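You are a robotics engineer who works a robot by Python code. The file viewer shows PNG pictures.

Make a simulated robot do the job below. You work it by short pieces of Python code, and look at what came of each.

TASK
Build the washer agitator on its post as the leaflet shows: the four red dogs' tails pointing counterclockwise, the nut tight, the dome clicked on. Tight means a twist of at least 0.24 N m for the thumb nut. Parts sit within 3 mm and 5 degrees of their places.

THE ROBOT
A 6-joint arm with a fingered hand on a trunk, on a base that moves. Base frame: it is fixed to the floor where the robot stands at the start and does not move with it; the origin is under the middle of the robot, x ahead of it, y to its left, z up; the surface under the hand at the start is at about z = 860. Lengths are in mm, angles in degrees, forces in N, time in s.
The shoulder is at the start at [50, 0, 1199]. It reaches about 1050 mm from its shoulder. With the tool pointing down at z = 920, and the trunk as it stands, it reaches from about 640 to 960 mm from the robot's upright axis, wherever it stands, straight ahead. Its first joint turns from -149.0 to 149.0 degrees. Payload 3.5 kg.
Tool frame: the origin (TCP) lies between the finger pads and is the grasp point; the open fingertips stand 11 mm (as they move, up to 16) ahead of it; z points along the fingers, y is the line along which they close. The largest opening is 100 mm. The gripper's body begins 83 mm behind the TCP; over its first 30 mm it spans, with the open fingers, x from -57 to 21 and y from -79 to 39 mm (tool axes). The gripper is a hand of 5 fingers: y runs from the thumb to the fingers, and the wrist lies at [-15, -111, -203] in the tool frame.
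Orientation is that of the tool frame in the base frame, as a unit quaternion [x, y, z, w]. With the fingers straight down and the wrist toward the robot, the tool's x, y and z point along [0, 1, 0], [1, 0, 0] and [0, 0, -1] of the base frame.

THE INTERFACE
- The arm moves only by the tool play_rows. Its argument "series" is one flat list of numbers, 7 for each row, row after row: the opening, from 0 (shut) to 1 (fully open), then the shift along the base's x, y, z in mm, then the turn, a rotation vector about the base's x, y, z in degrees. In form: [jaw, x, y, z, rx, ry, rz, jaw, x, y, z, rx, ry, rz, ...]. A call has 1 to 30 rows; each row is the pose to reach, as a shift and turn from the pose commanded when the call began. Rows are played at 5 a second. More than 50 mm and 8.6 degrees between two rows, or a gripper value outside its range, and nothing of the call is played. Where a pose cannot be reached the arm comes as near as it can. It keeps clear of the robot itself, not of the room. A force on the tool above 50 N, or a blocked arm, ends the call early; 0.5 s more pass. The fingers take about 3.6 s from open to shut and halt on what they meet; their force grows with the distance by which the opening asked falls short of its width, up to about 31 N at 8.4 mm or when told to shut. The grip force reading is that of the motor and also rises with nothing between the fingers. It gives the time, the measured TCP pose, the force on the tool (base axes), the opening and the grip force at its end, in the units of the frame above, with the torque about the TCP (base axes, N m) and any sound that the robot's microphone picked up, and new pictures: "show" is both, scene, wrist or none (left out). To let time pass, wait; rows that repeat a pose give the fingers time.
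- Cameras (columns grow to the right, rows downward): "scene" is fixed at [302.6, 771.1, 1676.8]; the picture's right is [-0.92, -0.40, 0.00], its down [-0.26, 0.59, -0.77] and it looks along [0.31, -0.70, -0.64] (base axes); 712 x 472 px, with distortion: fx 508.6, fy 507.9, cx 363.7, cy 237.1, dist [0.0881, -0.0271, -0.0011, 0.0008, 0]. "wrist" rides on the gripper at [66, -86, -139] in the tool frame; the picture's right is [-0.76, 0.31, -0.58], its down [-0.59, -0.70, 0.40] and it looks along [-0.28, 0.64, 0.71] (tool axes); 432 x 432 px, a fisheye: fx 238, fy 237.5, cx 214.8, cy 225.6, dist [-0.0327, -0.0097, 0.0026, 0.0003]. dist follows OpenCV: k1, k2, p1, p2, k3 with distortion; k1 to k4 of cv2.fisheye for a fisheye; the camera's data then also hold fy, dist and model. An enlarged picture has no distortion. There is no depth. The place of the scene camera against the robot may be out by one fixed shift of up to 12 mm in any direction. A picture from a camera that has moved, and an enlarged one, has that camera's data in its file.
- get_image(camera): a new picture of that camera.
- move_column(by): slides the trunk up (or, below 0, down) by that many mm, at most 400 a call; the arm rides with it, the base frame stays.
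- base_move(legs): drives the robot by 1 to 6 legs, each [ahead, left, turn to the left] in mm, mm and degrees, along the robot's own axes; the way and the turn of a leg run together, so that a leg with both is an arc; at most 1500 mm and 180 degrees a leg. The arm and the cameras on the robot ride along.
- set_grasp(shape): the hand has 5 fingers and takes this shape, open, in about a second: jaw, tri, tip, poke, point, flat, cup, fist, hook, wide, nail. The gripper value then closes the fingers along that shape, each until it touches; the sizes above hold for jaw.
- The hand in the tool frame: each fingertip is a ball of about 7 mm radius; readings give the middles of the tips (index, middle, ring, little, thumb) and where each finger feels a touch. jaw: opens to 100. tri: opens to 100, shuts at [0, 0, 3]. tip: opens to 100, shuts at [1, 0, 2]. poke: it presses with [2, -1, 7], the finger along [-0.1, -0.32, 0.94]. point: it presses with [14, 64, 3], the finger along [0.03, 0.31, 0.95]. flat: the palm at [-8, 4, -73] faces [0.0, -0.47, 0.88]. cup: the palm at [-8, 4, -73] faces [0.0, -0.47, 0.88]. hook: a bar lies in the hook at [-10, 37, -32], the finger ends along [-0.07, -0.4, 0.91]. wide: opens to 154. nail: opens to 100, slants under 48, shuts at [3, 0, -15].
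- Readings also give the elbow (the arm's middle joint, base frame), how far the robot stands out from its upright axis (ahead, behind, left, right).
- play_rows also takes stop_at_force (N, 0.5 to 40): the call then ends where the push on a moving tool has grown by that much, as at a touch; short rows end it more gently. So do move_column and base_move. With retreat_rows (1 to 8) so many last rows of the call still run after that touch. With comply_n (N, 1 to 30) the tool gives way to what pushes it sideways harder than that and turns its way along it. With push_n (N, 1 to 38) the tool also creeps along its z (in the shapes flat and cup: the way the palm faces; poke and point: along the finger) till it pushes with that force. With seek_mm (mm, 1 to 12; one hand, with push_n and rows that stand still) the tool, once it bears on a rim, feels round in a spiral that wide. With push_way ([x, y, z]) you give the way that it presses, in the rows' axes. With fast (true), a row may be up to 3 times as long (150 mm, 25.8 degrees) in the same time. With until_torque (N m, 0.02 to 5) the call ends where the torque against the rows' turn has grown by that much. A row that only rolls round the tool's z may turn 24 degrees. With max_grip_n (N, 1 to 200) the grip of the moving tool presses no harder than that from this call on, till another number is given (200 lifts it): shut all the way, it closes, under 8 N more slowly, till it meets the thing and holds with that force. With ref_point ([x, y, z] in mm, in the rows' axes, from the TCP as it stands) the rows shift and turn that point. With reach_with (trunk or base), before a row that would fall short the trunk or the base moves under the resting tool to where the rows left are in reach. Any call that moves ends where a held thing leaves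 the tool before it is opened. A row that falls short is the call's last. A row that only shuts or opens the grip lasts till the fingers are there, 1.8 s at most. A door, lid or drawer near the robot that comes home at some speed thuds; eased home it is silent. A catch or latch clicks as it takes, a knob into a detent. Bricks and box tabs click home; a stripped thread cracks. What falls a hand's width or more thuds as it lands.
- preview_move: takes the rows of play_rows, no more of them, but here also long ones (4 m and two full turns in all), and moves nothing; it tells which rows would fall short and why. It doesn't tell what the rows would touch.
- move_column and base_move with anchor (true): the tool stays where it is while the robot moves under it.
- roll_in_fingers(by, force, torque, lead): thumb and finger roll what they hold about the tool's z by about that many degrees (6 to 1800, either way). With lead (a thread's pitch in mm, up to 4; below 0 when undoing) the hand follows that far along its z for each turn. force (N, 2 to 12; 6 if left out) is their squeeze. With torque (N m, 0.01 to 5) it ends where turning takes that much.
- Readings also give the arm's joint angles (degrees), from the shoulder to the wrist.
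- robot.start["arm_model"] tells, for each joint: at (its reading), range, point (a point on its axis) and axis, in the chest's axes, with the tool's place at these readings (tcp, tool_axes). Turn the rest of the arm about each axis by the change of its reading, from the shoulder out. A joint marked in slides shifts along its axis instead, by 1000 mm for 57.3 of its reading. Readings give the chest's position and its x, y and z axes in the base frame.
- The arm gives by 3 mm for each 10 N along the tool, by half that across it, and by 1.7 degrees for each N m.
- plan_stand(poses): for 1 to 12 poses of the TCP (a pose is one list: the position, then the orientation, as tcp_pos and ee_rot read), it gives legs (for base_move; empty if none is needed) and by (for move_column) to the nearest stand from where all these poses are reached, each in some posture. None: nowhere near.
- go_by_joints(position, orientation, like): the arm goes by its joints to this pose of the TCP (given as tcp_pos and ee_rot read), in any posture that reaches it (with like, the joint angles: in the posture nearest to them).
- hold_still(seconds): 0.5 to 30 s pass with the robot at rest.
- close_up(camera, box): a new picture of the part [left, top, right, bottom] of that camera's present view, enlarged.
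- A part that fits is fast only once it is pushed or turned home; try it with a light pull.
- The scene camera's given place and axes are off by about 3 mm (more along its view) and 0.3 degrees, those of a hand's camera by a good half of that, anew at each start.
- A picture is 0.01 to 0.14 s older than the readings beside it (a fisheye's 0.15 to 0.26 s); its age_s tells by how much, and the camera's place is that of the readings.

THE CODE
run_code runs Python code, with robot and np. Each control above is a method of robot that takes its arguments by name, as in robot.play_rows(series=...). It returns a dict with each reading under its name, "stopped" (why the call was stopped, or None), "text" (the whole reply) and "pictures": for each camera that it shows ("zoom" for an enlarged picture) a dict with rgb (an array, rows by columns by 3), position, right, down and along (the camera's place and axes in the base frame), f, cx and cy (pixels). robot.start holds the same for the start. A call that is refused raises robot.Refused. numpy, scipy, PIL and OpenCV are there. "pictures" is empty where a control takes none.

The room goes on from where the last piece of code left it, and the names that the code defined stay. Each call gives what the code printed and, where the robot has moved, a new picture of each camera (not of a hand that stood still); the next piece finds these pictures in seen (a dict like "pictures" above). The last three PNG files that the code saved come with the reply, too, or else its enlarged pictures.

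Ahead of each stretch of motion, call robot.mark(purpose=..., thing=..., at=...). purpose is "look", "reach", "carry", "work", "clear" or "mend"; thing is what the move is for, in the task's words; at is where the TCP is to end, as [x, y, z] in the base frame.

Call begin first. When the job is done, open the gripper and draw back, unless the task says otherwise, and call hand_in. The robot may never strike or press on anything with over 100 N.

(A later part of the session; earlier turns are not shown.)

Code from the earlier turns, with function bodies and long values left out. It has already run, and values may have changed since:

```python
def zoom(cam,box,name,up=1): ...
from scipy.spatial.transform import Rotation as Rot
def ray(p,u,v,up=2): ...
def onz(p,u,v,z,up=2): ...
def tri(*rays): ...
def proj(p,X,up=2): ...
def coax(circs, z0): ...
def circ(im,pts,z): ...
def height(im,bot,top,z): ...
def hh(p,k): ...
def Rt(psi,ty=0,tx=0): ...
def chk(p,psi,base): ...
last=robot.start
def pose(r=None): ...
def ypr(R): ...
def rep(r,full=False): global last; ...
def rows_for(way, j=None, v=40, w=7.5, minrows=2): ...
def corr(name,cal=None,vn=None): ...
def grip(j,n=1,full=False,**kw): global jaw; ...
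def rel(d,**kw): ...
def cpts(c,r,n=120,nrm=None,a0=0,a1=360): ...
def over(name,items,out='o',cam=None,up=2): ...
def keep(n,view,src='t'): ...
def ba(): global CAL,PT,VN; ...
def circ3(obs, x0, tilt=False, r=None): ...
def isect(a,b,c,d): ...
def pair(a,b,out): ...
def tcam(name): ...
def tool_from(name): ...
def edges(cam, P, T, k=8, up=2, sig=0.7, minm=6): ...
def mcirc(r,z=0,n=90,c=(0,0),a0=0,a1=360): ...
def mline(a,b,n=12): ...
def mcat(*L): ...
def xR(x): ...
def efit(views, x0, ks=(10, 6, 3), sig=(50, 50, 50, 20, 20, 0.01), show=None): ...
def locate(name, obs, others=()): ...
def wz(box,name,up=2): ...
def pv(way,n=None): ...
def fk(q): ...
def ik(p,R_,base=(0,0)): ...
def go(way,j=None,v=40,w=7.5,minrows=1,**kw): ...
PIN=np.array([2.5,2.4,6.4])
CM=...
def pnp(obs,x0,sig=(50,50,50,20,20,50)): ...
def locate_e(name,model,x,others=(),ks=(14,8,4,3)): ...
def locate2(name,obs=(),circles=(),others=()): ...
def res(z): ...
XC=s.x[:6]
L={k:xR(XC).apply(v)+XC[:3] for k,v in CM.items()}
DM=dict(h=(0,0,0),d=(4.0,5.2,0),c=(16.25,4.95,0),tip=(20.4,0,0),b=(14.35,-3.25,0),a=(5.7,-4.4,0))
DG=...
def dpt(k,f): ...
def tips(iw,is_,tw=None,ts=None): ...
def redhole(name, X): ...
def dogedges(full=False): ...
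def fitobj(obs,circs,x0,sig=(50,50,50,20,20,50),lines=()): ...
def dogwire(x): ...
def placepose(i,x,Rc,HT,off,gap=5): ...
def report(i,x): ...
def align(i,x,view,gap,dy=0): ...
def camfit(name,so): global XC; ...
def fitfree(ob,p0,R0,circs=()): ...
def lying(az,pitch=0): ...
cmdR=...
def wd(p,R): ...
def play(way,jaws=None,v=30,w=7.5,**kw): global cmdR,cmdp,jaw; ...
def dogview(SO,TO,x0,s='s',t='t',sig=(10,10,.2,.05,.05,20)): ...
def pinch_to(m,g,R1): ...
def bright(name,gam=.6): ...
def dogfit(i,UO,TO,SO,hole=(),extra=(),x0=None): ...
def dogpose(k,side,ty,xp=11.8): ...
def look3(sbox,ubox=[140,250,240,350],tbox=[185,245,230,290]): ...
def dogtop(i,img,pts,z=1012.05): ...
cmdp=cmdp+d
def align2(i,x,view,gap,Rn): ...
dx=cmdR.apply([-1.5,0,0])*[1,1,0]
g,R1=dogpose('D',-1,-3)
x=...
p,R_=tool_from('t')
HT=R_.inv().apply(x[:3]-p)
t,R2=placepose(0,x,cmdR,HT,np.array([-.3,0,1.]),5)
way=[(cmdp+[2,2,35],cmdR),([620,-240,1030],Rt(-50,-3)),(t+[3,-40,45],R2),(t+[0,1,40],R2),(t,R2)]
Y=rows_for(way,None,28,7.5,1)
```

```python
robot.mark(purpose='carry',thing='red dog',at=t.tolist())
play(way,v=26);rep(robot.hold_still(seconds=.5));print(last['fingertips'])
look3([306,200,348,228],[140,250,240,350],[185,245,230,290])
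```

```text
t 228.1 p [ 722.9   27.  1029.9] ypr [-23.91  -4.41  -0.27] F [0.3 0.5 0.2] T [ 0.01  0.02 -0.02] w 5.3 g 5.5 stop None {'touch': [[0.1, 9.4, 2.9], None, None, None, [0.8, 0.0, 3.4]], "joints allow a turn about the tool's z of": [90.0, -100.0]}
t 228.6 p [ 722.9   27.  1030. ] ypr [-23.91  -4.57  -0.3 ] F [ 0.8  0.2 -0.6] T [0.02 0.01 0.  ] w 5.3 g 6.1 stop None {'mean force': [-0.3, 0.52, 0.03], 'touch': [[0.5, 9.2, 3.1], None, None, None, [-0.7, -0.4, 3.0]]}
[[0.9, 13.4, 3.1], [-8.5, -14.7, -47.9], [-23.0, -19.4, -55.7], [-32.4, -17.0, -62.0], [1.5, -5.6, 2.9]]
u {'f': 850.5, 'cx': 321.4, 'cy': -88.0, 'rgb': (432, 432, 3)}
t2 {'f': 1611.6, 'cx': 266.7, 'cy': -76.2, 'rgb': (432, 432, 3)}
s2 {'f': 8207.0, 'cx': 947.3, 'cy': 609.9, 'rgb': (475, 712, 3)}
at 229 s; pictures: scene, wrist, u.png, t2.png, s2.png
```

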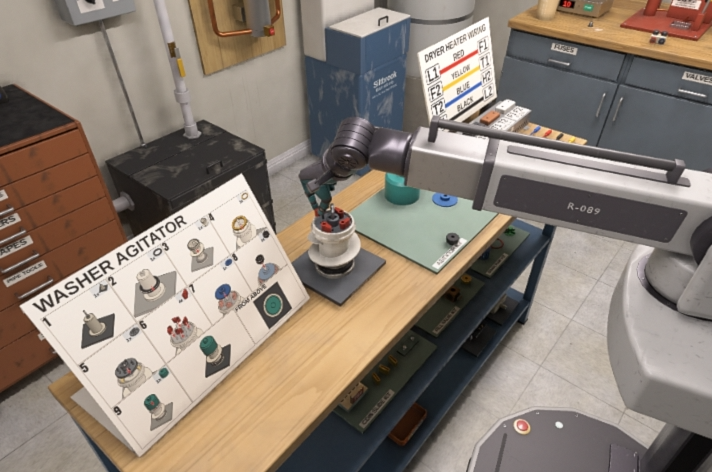

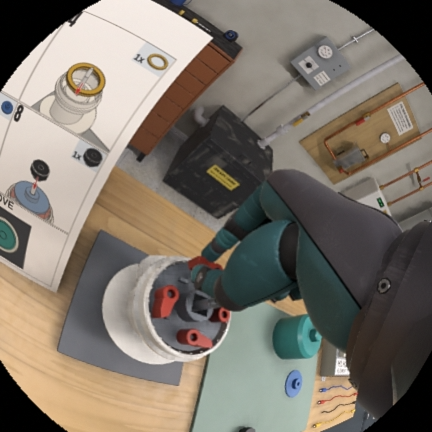

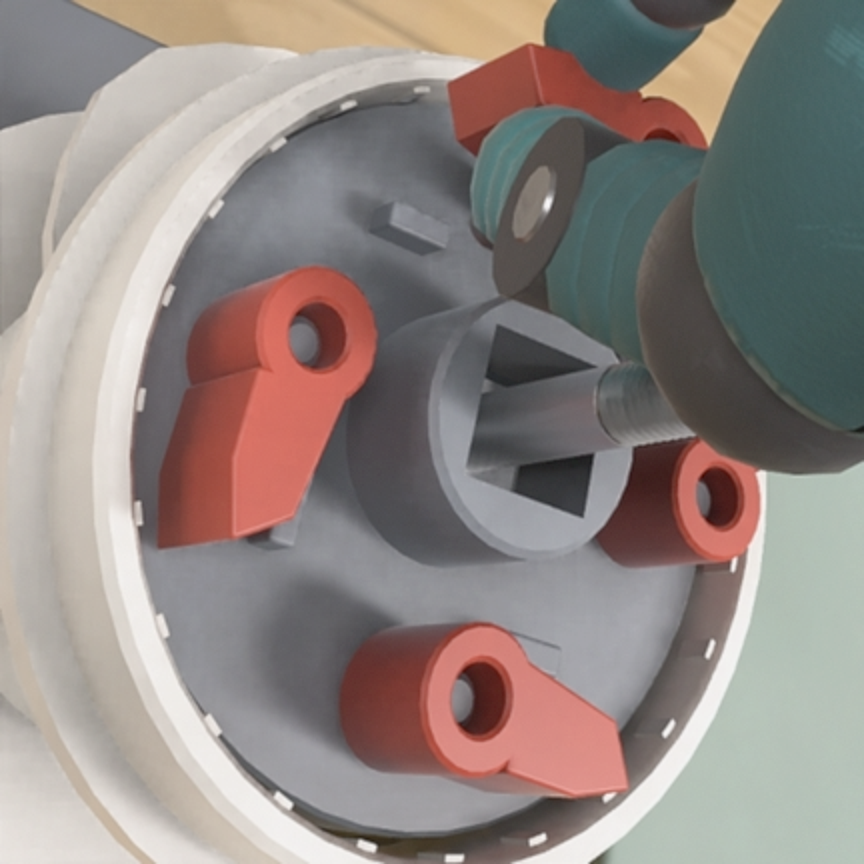

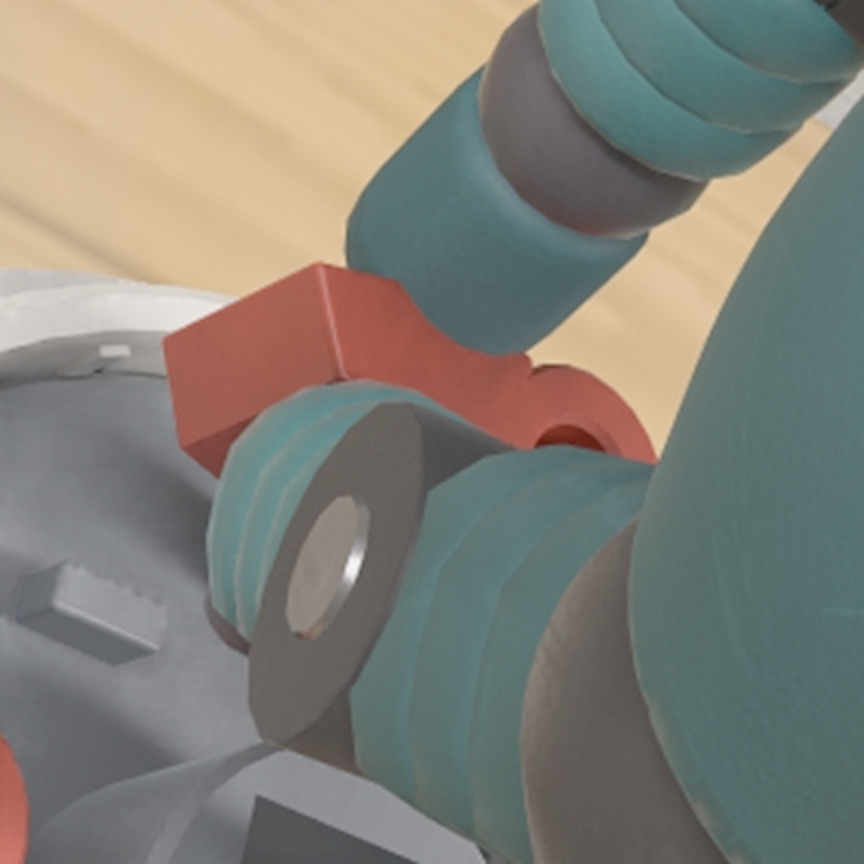

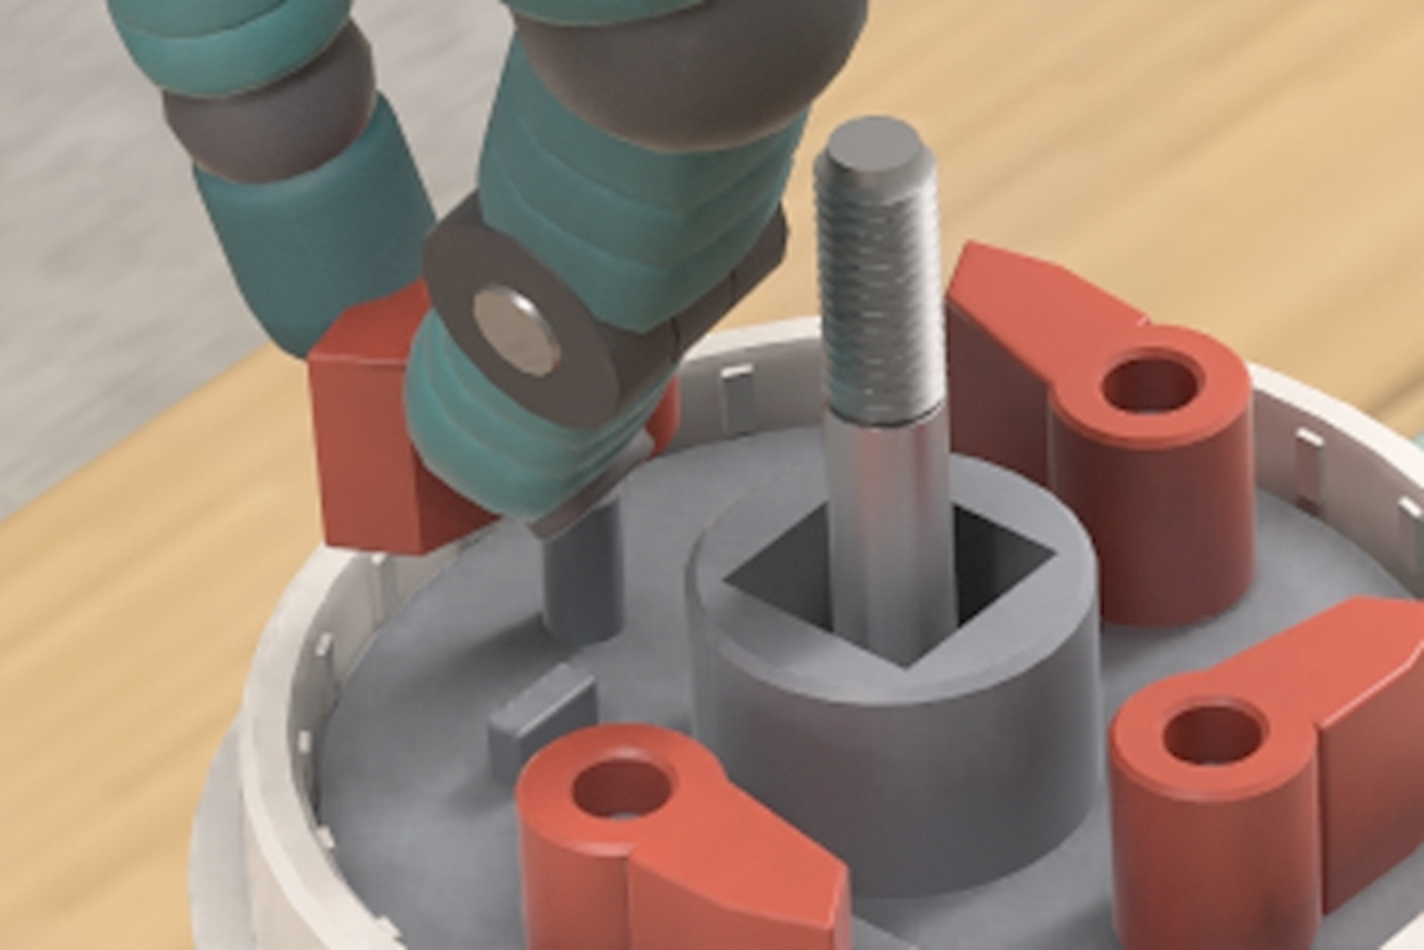

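```python
cs=corr('s2');L['d1']=onz(cs,622,784,1012.1);L['d2']=onz(cs,1213,732,1012.1);L['d3']=onz(cs,1149,381,1012.1)
x=dogfit(0,{'d1':(319,336),'h0':(497,324),'h3':(466,471),'h2':(584,518),'d2':(481,699),'d3':(719,495)},
 {'tip':(319,263),'c':(343,380),'tipb':(163,341),'cb':(182,447),'a':(532,366),'b':(398,281)},{'tip':(308,357),'tipb':(324,545),'cb':(422,555)},hole=[(537,443),(548,432),(566,425),(590,434)],
 extra=[('s2',(0,0,-15.3),6.75,[(679,420),(668,445)]),('t2',(0,0,-.4),6.75,[(560,365),(610,385),(645,430)])])
al=align(0,x,'u',2,dy=-2);print(al[0],ypr(al[1]),wd(*al))
over('t2',dogwire(x),'o');over('s2',dogwire(x)+[np.array([L['pin0']])],'o2')
```

```text
view [-0.21  0.86  1.2  -0.06 -0.02 -0.02] [ 1.89 -0.39 -0.52 -1.29 -2.47  1.83 -1.13 -0.71  0.58  0.35  1.72  0.07]
fit [ 723.81   16.6  1029.67   -0.99    0.13   63.53] sd [0.09 0.16 0.19 0.28 0.24 0.22] 
res [-2.5   0.05 -6.84 -0.32 -2.52 -3.35 -4.78  1.22  1.16 -5.43 14.06  0.91  1.64 -1.01  2.3   2.29  0.64  4.07 -1.68 -0.46 -0.96  0.44  1.81 -0.8
  0.04  0.22  2.18]
hole bottom - pin [-0.99  1.13  5.41] top [-0.95  1.4  21.41] yaw err 0.3291730263856607
OFF [-0.65  0.27  0.79]
shift [ 1.44 -1.44 -3.2 ] rot [ 0.99 -0.15 -2.33]
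[ 723.29   25.77 1028.83] [-26.41  -3.74  -0.07] 575.591459048884
at 229 s; pictures: o.png, o2.png
```

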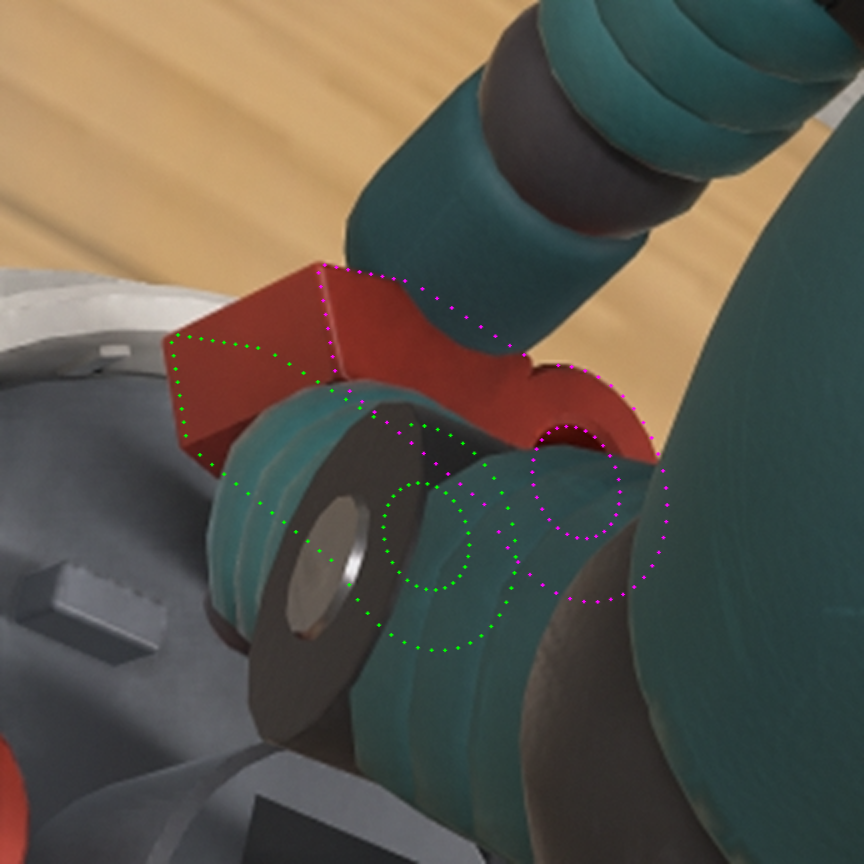

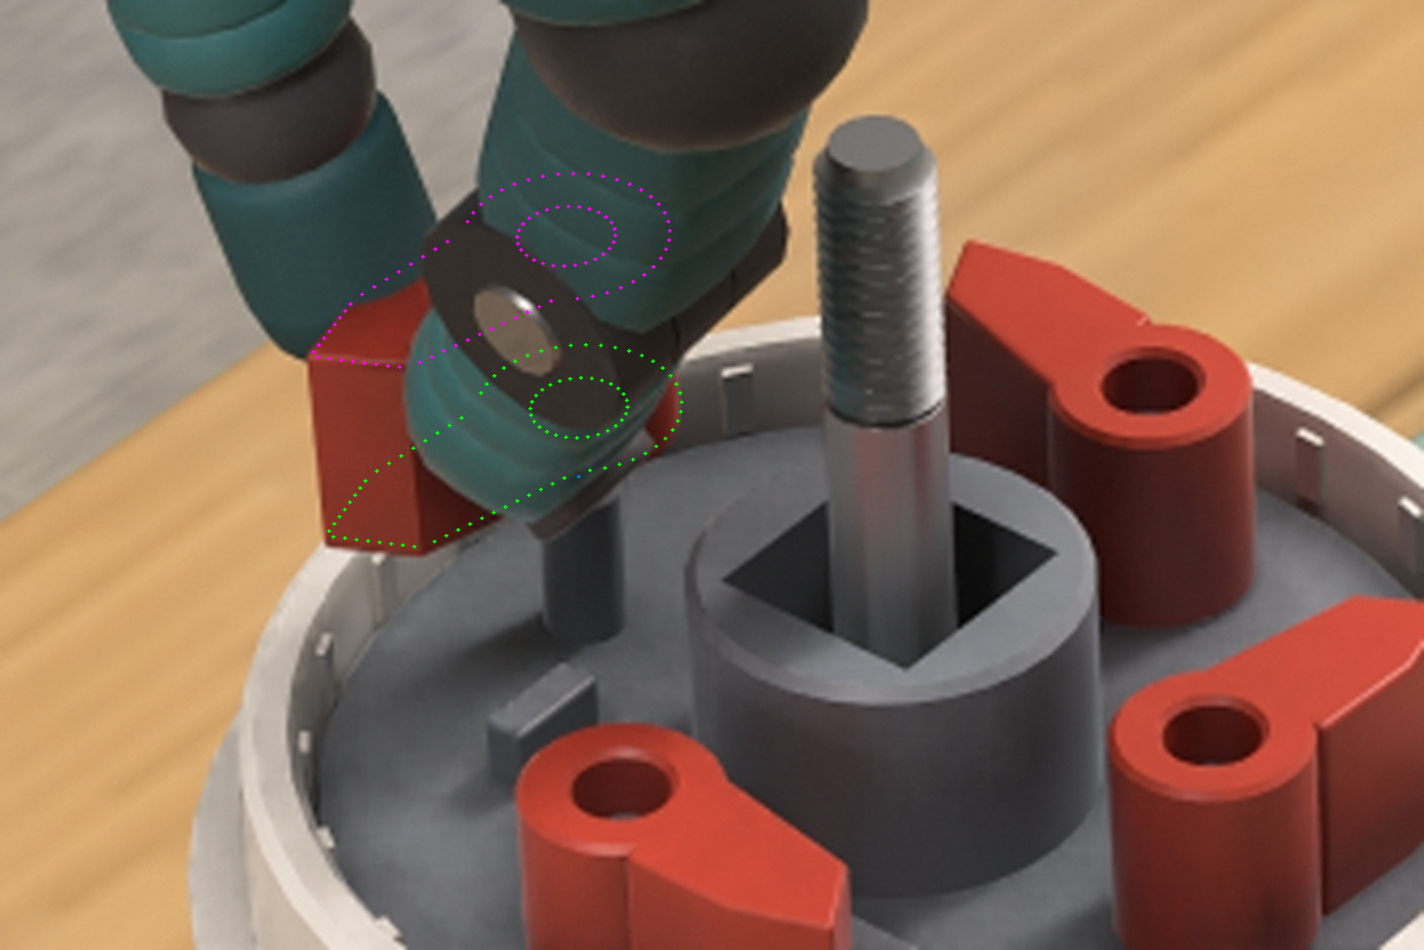

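```python
p,R_=tool_from('u');print('HT',R_.inv().apply(x[:3]-p))
al=align(0,x,'u',2,dy=-1.5)
robot.mark(purpose='carry',thing='red dog',at=(al[0]-[0,0,8]).tolist())
go([(al[0]+[0,0,1.],al[1]),(al[0]-[0,0,8.0],al[1])],v=1.8,stop_at_force=2);print(last['fingertips'])
look3([306,203,348,231],[145,250,245,350],[185,245,230,290])
```

```text
HT [-8.59  6.8   3.86]
shift [ 1.33 -1.44 -3.2 ] rot [ 0.99 -0.15 -1.83]
t 230.7 p [ 723.6   24.6 1021.2] ypr [-25.77  -3.82  -0.04] F [ 0.3 -0.2 -0.1] T [-0.01  0.01  0.01] w 5.3 g 5.9 stop None {'touch': [[0.0, 8.6, 2.4], None, None, None, [-0.2, 0.3, 2.8]], "joints allow a turn about the tool's z of": [90.0, -110.0]}
[[0.9, 13.4, 3.1], [-8.5, -14.7, -47.9], [-23.0, -19.4, -55.7], [-32.4, -17.0, -62.0], [1.5, -5.6, 2.9]]
u {'f': 856.3, 'cx': 300.4, 'cy': -88.7, 'rgb': (432, 432, 3)}
t2 {'f': 1611.6, 'cx': 266.7, 'cy': -76.2, 'rgb': (432, 432, 3)}
s2 {'f': 8207.0, 'cx': 947.3, 'cy': 561.8, 'rgb': (475, 712, 3)}
at 231 s; pictures: scene, wrist, u.png, t2.png, s2.png
```

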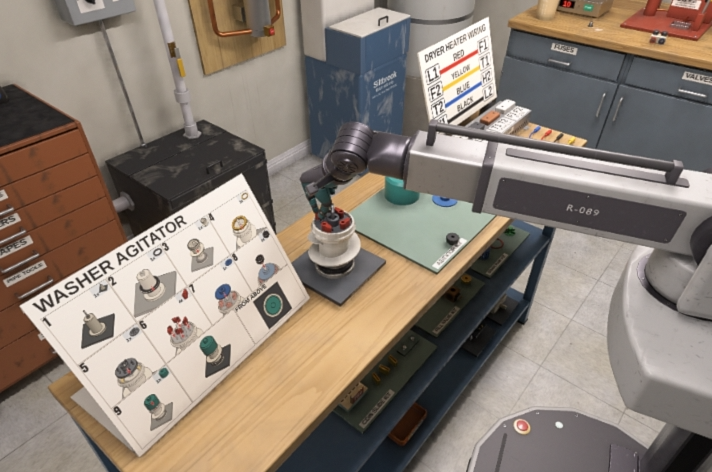

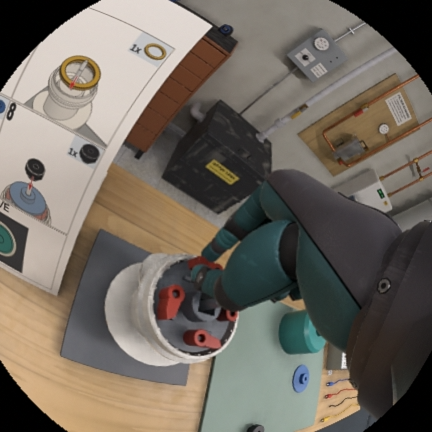

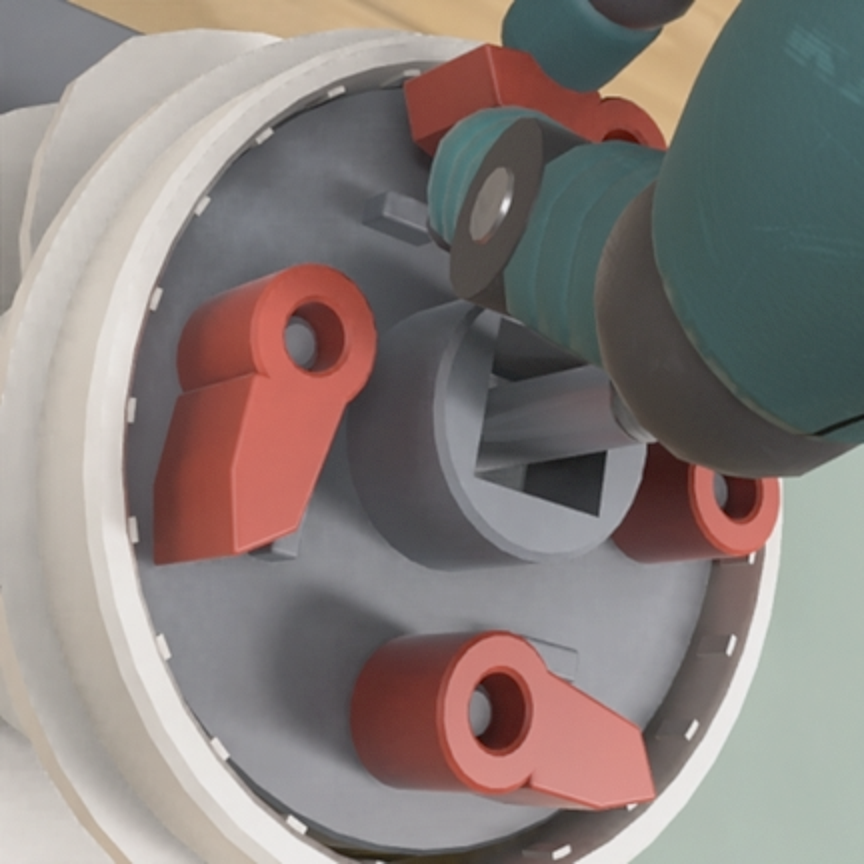

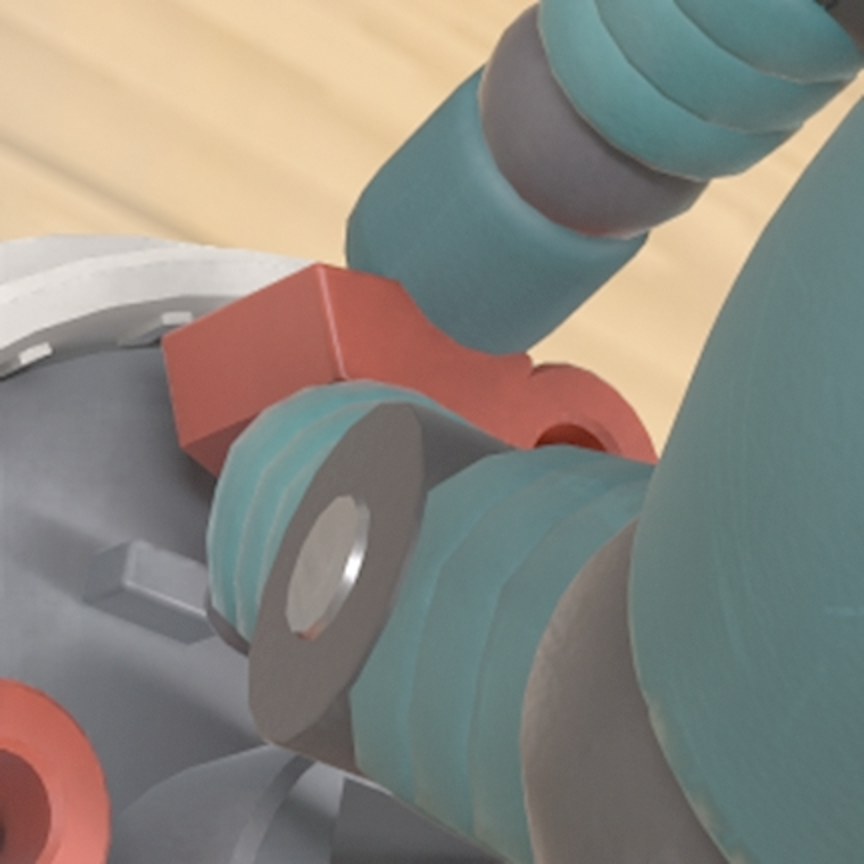

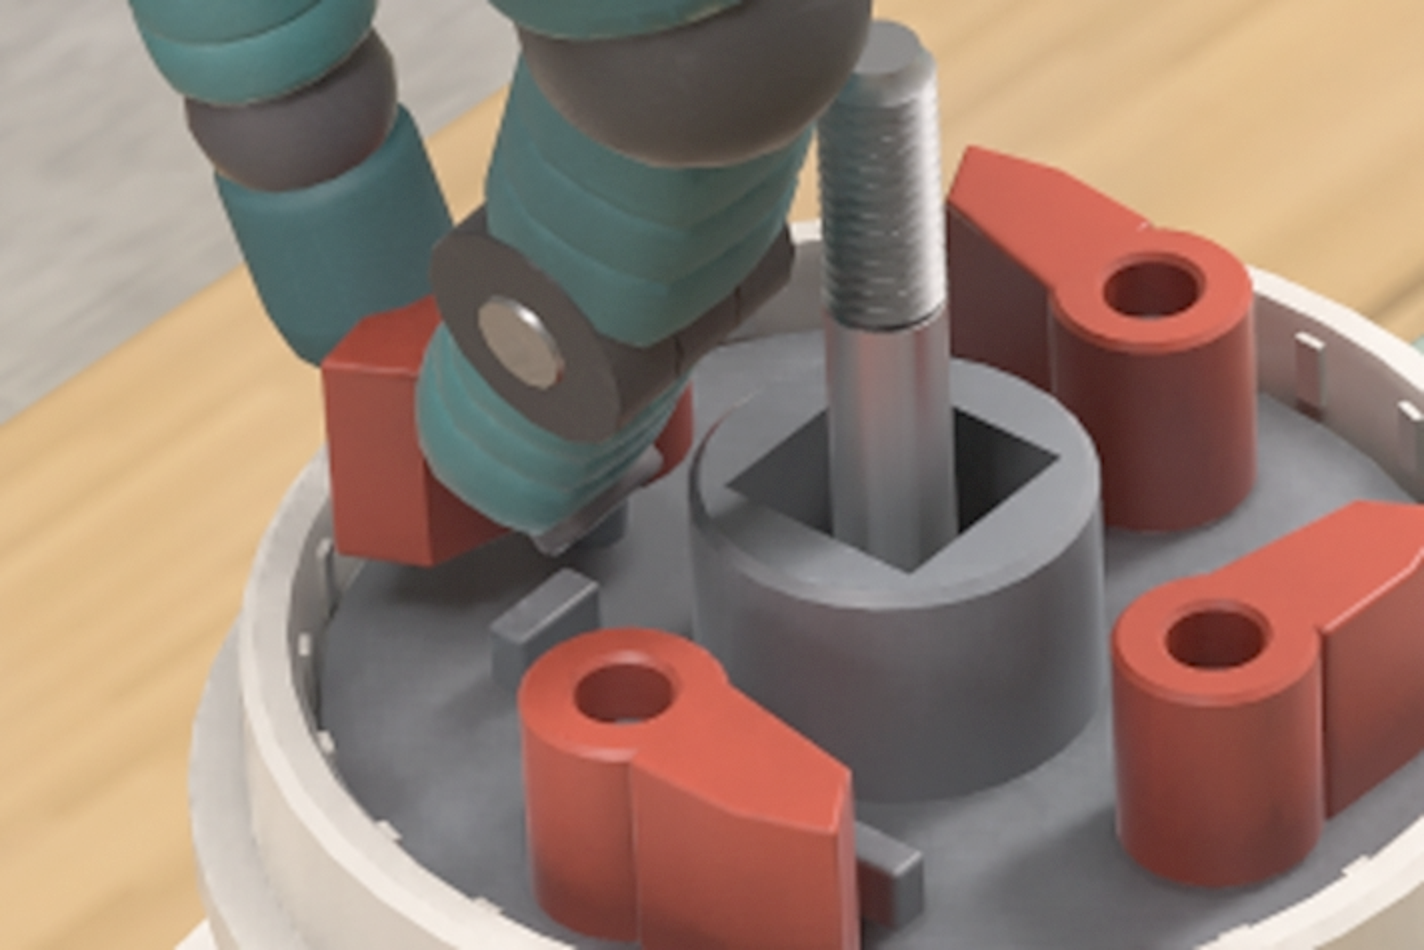

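```python
camfit('s2',{'h0':(724,486),'h2':(1060,457),'h3':(908,574)})
x=fitobj([('s2',DM[k],q) for k,q in {'tip':(321,366),'tipb':(335,554),'cb':(432,565)}.items()],[('s2',(0,0,-15.3),6.75,[(692,425)])],np.r_[L['pin0']+[0,0,11],0,0,62],sig=(.4,.4,5,.5,.5,5));report(0,x)
robot.mark(purpose='clear',thing='red dog',at=(cmdp+[0,0,40]).tolist())
grip(.22,2);look3([306,203,348,231],[145,250,245,350],[185,245,230,290])
```

```text
pnp [ 698.23   21.45 1013.47   -0.2    -0.13  -12.88] rms 0.5
fit [ 724.19   15.26 1019.85   -0.53    0.06   62.92] sd [0.22 0.35 0.35 0.39 0.35 0.49] 
res [-0.13 -1.86  1.13  0.15 -0.44  1.81 -0.87]
hole bottom - pin [-0.29 -0.32 -4.4 ] top [-0.28 -0.17 11.6 ] yaw err -0.4961010893698017
t 232.6 p [ 724.2   23.6 1020. ] ypr [-25.83  -3.56  -0.07] F [3.7 1.8 1.6] T [ 0.02 -0.01 -0.06] w 23.0 g 0.0 stop None {'mean force': [0.96, 0.52, 0.41], 'touch': [None, None, None, None, [-1.3, -23.0, 8.2]], "joints allow a turn about the tool's z of": [90.0, -110.0]}
tips [[0.8, 18.0, 4.2], [-8.3, -12.3, -33.2], [-24.2, -16.7, -42.0], [-33.3, -15.4, -50.5], [1.2, -17.3, 1.7]]
u {'f': 856.3, 'cx': 300.4, 'cy': -88.7, 'rgb': (432, 432, 3)}
t2 {'f': 1611.6, 'cx': 266.7, 'cy': -76.2, 'rgb': (432, 432, 3)}
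s2 {'f': 8207.0, 'cx': 947.3, 'cy': 561.8, 'rgb': (475, 712, 3)}
at 233 s; pictures: scene, wrist, u.png, t2.png, s2.png
```

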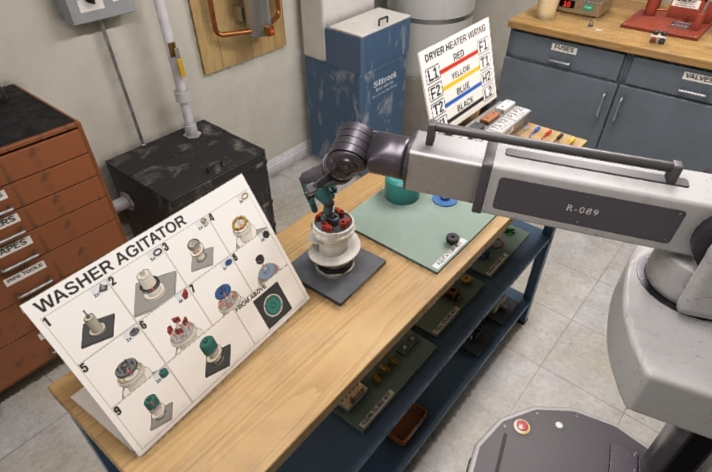

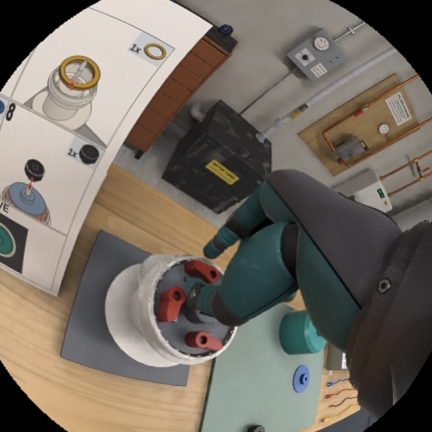

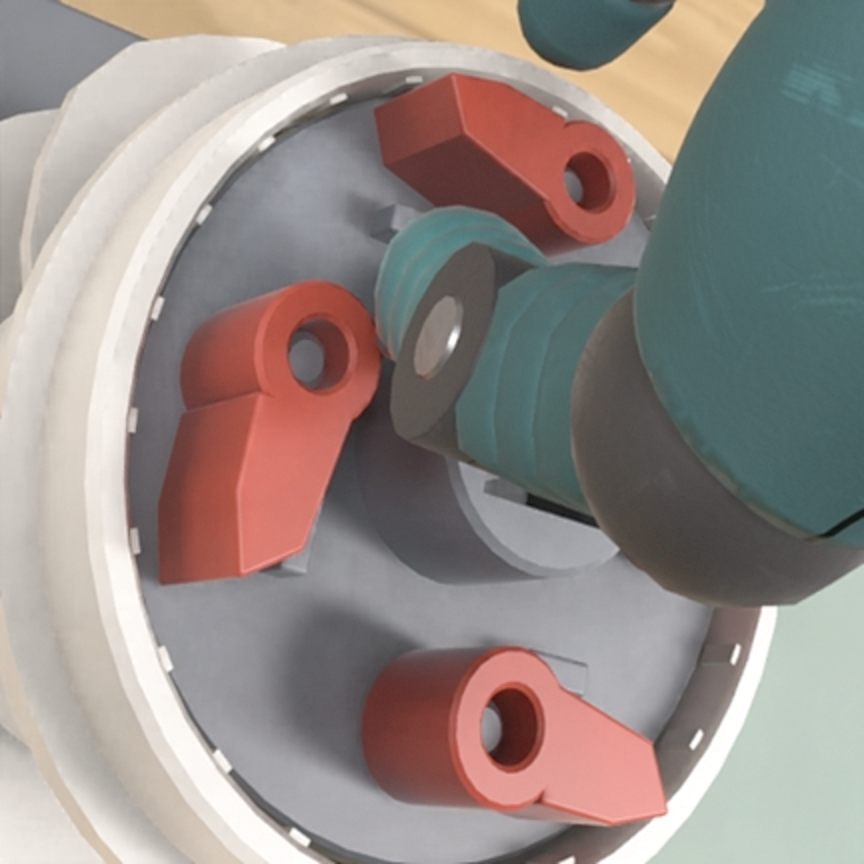

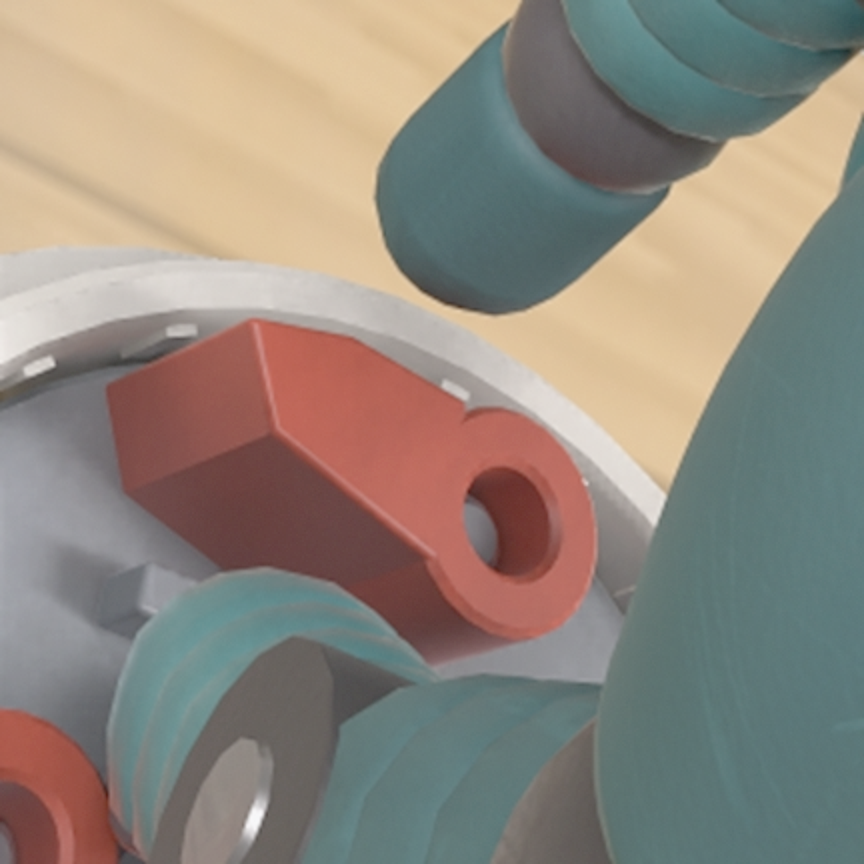

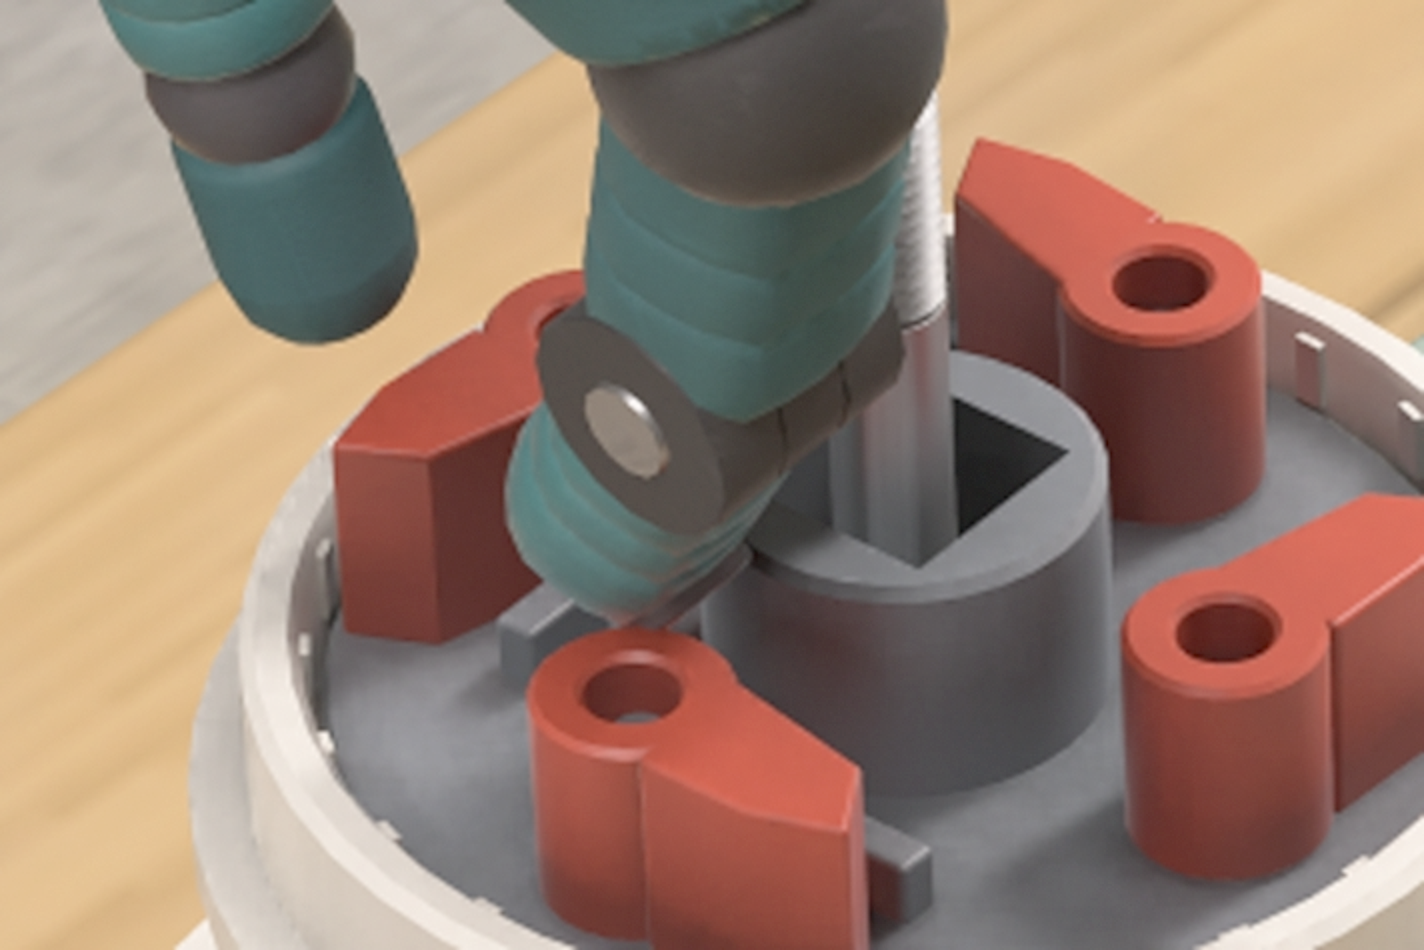

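```python
CM.update({'blk0':(20.9,16.6,-12.2)})
cs=corr('s2')
H={1:(633,688),2:(1227,628),3:(1161,279)}
for i,q in H.items(): L['d%d'%i]=onz(cs,*q,1012.1)
camfit('s2',{'h2':(1069,452),'h3':(919,567)})
v=L['d1']-L['d3'];print('yaw by eyes',np.degrees(np.arctan2(v[1],v[0]))-90,(L['d1']+L['d3'])/2)
locate2('u',[('u',L[k],q) for k,q in {'d1':(321,352),'d2':(514,727)}.items()]+[('u',onz(cs,333,447,1012.1),(451,73)),('u',onz(cs,845,830,1012.1),(243,575))],others=('t2',))
dogtop(1,'s2',{'h':H[1],'tip':(845,830),'c':(859,768)})
dogtop(3,'s2',{'h':H[3],'tip':(979,138),'c':(956,197)})
dogtop(0,'t2',{'h':(512,523),'tip':(251,319),'c':(276,431)})
dogtop(1,'u',{'h':(321,352),'tip':(243,575),'c':(304,547)})
dogtop(2,'u',{'h':(514,727),'tip':(667,814),'c':(656,745)})
```

```text
pnp [ 697.95   20.6  1013.47   -0.15   -0.14  -12.84] rms 1.11
yaw by eyes -12.679103590533572 [ 698.05   20.41 1012.1 ]
view [-0.1   0.24  0.07 -0.01 -0.07 -0.1 ] [ 1.83  0.7  -0.06 -0.22 -0.02 -0.2  -1.64 -0.28]
{'h': [26.99, -0.1], 'tip': [29.98, 20.02], 'c': [24.59, 16.72]}
[('tip', 5.2, 20.34), ('c', 4.7, 16.99)]
{'h': [27.42, 0.26], 'tip': [32.29, 19.79], 'c': [26.26, 16.85]}
[('tip', -0.3, 20.13), ('c', 0.5, 16.63)]
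{'h': [26.98, -0.39], 'tip': [32.06, 19.44], 'c': [26.37, 16.45]}
[('tip', -0.7, 20.47), ('c', -1.4, 16.86)]
{'h': [27.23, -0.1], 'tip': [29.86, 20.02], 'c': [24.62, 16.55]}
[('tip', 6.3, 20.29), ('c', 5.5, 16.85)]
{'h': [26.53, 0.84], 'tip': [30.74, 20.22], 'c': [25.18, 17.97]}
[('tip', 1.5, 19.83), ('c', 1.1, 17.18)]
at 233 s; pictures: none, as the robot has not moved
```

```python
Rd=Rot.from_euler('z',XC[5]+90+76.3+5.5,degrees=True)
TH=np.array([2,-14.3,6.6]);Rn=Rt(25,-10)
g=L['d1']+Rd.apply([17,14.5,0]);g[2]=1024
t=g-np.array([2,0,1])-Rn.apply(TH);print(g,t,'stud in tool at push',Rn.inv().apply(L['stud']-(t+[3,3,-8.5])))
dy=cmdR.apply([0,4,0])*[1,1,0]
robot.mark(purpose='mend',thing='red dog',at=(t-[0,0,9]).tolist())
play([(cmdp+dy+[0,0,3],cmdR),(cmdp+dy+[0,0,22],cmdR),((cmdp+t)/2+[2,6,20],Rt(0,-8)),(t+[0,0,9],Rn),(t,Rn)],v=8,w=8)
rep(robot.hold_still(seconds=.5));print(last['fingertips'])
zoom('scene',[312,208,354,236],'s',2);wz([150,245,250,345],'t');bright('t',.7)
```

```text
[ 682.95   39.52 1024.  ] [ 694.26   44.82 1029.85] stud in tool at push [-29.14 -10.16 -20.98]
t 235.6 p [ 695.5   45.1 1029.6] ypr [ 25.19 -10.03  -0.25] F [ 0.3  0.4 -0.4] T [ 0.02 -0.03  0.  ] w 22.7 g 0.1 stop None {"joints allow a turn about the tool's z of": [140.0, -110.0]}
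t 236.1 p [ 695.5   45.1 1029.6] ypr [ 25.19 -10.03  -0.25] F [0.1 0.  0.4] T [0.03 0.02 0.  ] w 22.7 g 0.1 stop None {'mean force': [0.06, -0.19, 0.16]}
[[0.8, 18.0, 4.2], [-8.5, -10.9, -32.7], [-24.0, -16.7, -41.1], [-32.7, -16.2, -49.6], [-0.7, -18.8, 2.3]]
s {'f': 8207.0, 'cx': 851.1, 'cy': 481.0, 'rgb': (475, 712, 3)}
t {'f': 876.8, 'cx': 279.6, 'cy': -72.0, 'rgb': (432, 432, 3)}
at 236 s; pictures: scene, wrist, s.png, t.png
```

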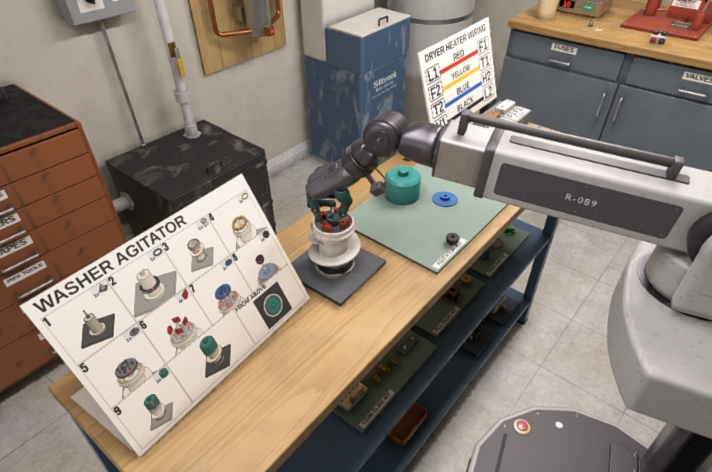

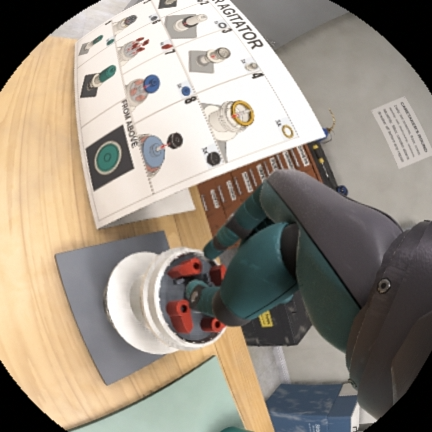

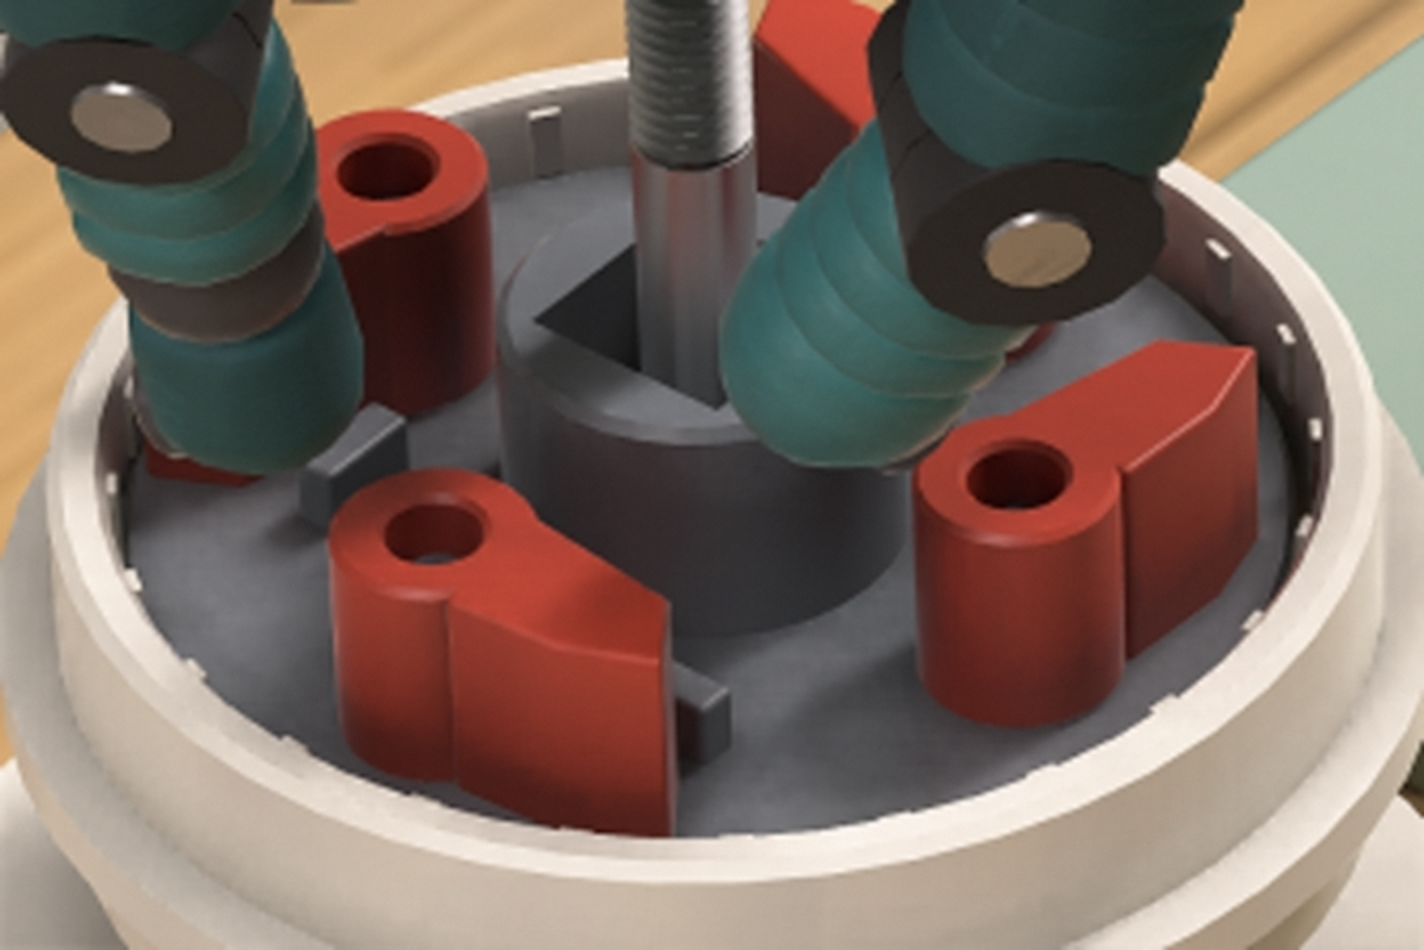

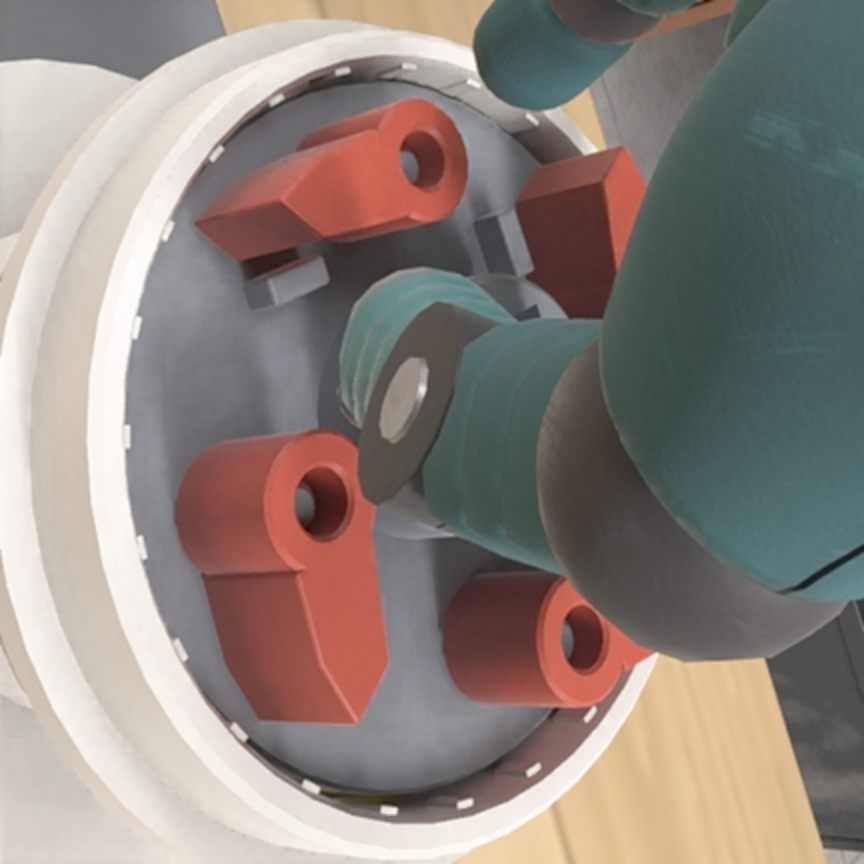

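```python
cs=corr('s');camfit('s',{'h0':(534,321),'h3':(717,409)})
for i,q in {1:(434,528),2:(1016,473),0:(387,166)}.items(): L['d%d'%i]=onz(cs,*q,1012.1)
dogtop(1,'s',{'h':(434,528),'tip':(661,661),'c':(669,603)})
dogtop(2,'s',{'h':(1016,473),'tip':(1256,348),'c':(1162,339)})
locate2('t',[('t',L['d1'],(423,159)),('t',L['d2'],(323,502)),('t',onz(cs,661,661,1012.1),(283,202)),('t',onz(cs,669,603,1012.1),(322,238)),('t',onz(cs,1256,348,1012.1),(357,724))])
m=tips((540,45),(246,362),(416,348),(834,354))
p,R_=tool_from('t');T=tri(ray(corr('t'),416,348),ray(cs,834,354))[0]
Rd=Rot.from_euler('z',np.degrees(np.arctan2(*(onz(cs,661,661,1012.1)-L['d1'])[1::-1])),degrees=True)
print('thumb in dog',Rd.inv().apply(T-L['d1']),Rd.inv().apply(p+R_.apply(TH)-L['d1']))
```

```text
pnp [ 698.26   21.08 1013.47   -0.15   -0.12  -13.05] rms 0.76
{'h': [26.84, -0.04], 'tip': [28.47, 20.27], 'c': [23.63, 16.9]}
[('tip', 9.1, 20.37), ('c', 7.3, 17.25)]
{'h': [26.17, 0.23], 'tip': [30.39, 19.92], 'c': [24.92, 16.96]}
[('tip', 1.6, 20.14), ('c', 0.8, 16.78)]
view [ 0.38  0.62  1.68 -0.1  -0.12  0.03] [ 2.34  1.65  2.3   0.14 -2.23 -0.65 -1.86 -1.08 -0.35 -0.06]
OFF [ 0.89 -1.26  2.85] [25.14 -9.88 -0.34]
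I [ 713.87   53.25 1026.73] [ 0.05 -0.02  0.06] [ 1.86 21.04  5.86]
T [ 679.82   37.64 1027.07] [ 0.13 -0.03  0.11] [  2.09 -16.42   5.25]
mid [ 696.85   45.44 1026.9 ] by PIN [ 696.77   45.82 1025.98]
thumb in dog [20.44 16.61 14.97] [18.66 15.4  13.66]
at 236 s; pictures: none, as the robot has not moved
```

```python
a=cmdp+(L['d1']+Rd.apply([16.3,14.4,2.2])-T);b=cmdp+(L['d1']+Rd.apply([15.8,10.2,2.0])-T);print(a,b)
robot.mark(purpose='mend',thing='red dog',at=b.tolist())
go([(a,cmdR),(b,cmdR)],v=3);print(last['fingertips'])
zoom('scene',[312,208,354,236],'s',2);wz([150,245,250,345],'t');bright('t',.7)
```

```text
[ 698.87   45.67 1017.08] [ 700.62   49.52 1016.88]
t 237.9 p [ 699.8   48.7 1015.9] ypr [ 25.19 -10.03  -0.25] F [-0.1  0.3  0.7] T [0.02 0.02 0.  ] w 22.7 g 0.2 stop None {"joints allow a turn about the tool's z of": [140.0, -110.0]}
[[0.8, 18.0, 4.2], [-8.5, -10.9, -32.7], [-24.0, -16.7, -41.1], [-32.7, -16.2, -49.6], [-0.7, -18.8, 2.3]]
s {'f': 8207.0, 'cx': 851.1, 'cy': 481.0, 'rgb': (475, 712, 3)}
t {'f': 876.8, 'cx': 279.6, 'cy': -72.0, 'rgb': (432, 432, 3)}
at 238 s; pictures: scene, wrist, s.png, t.png
```

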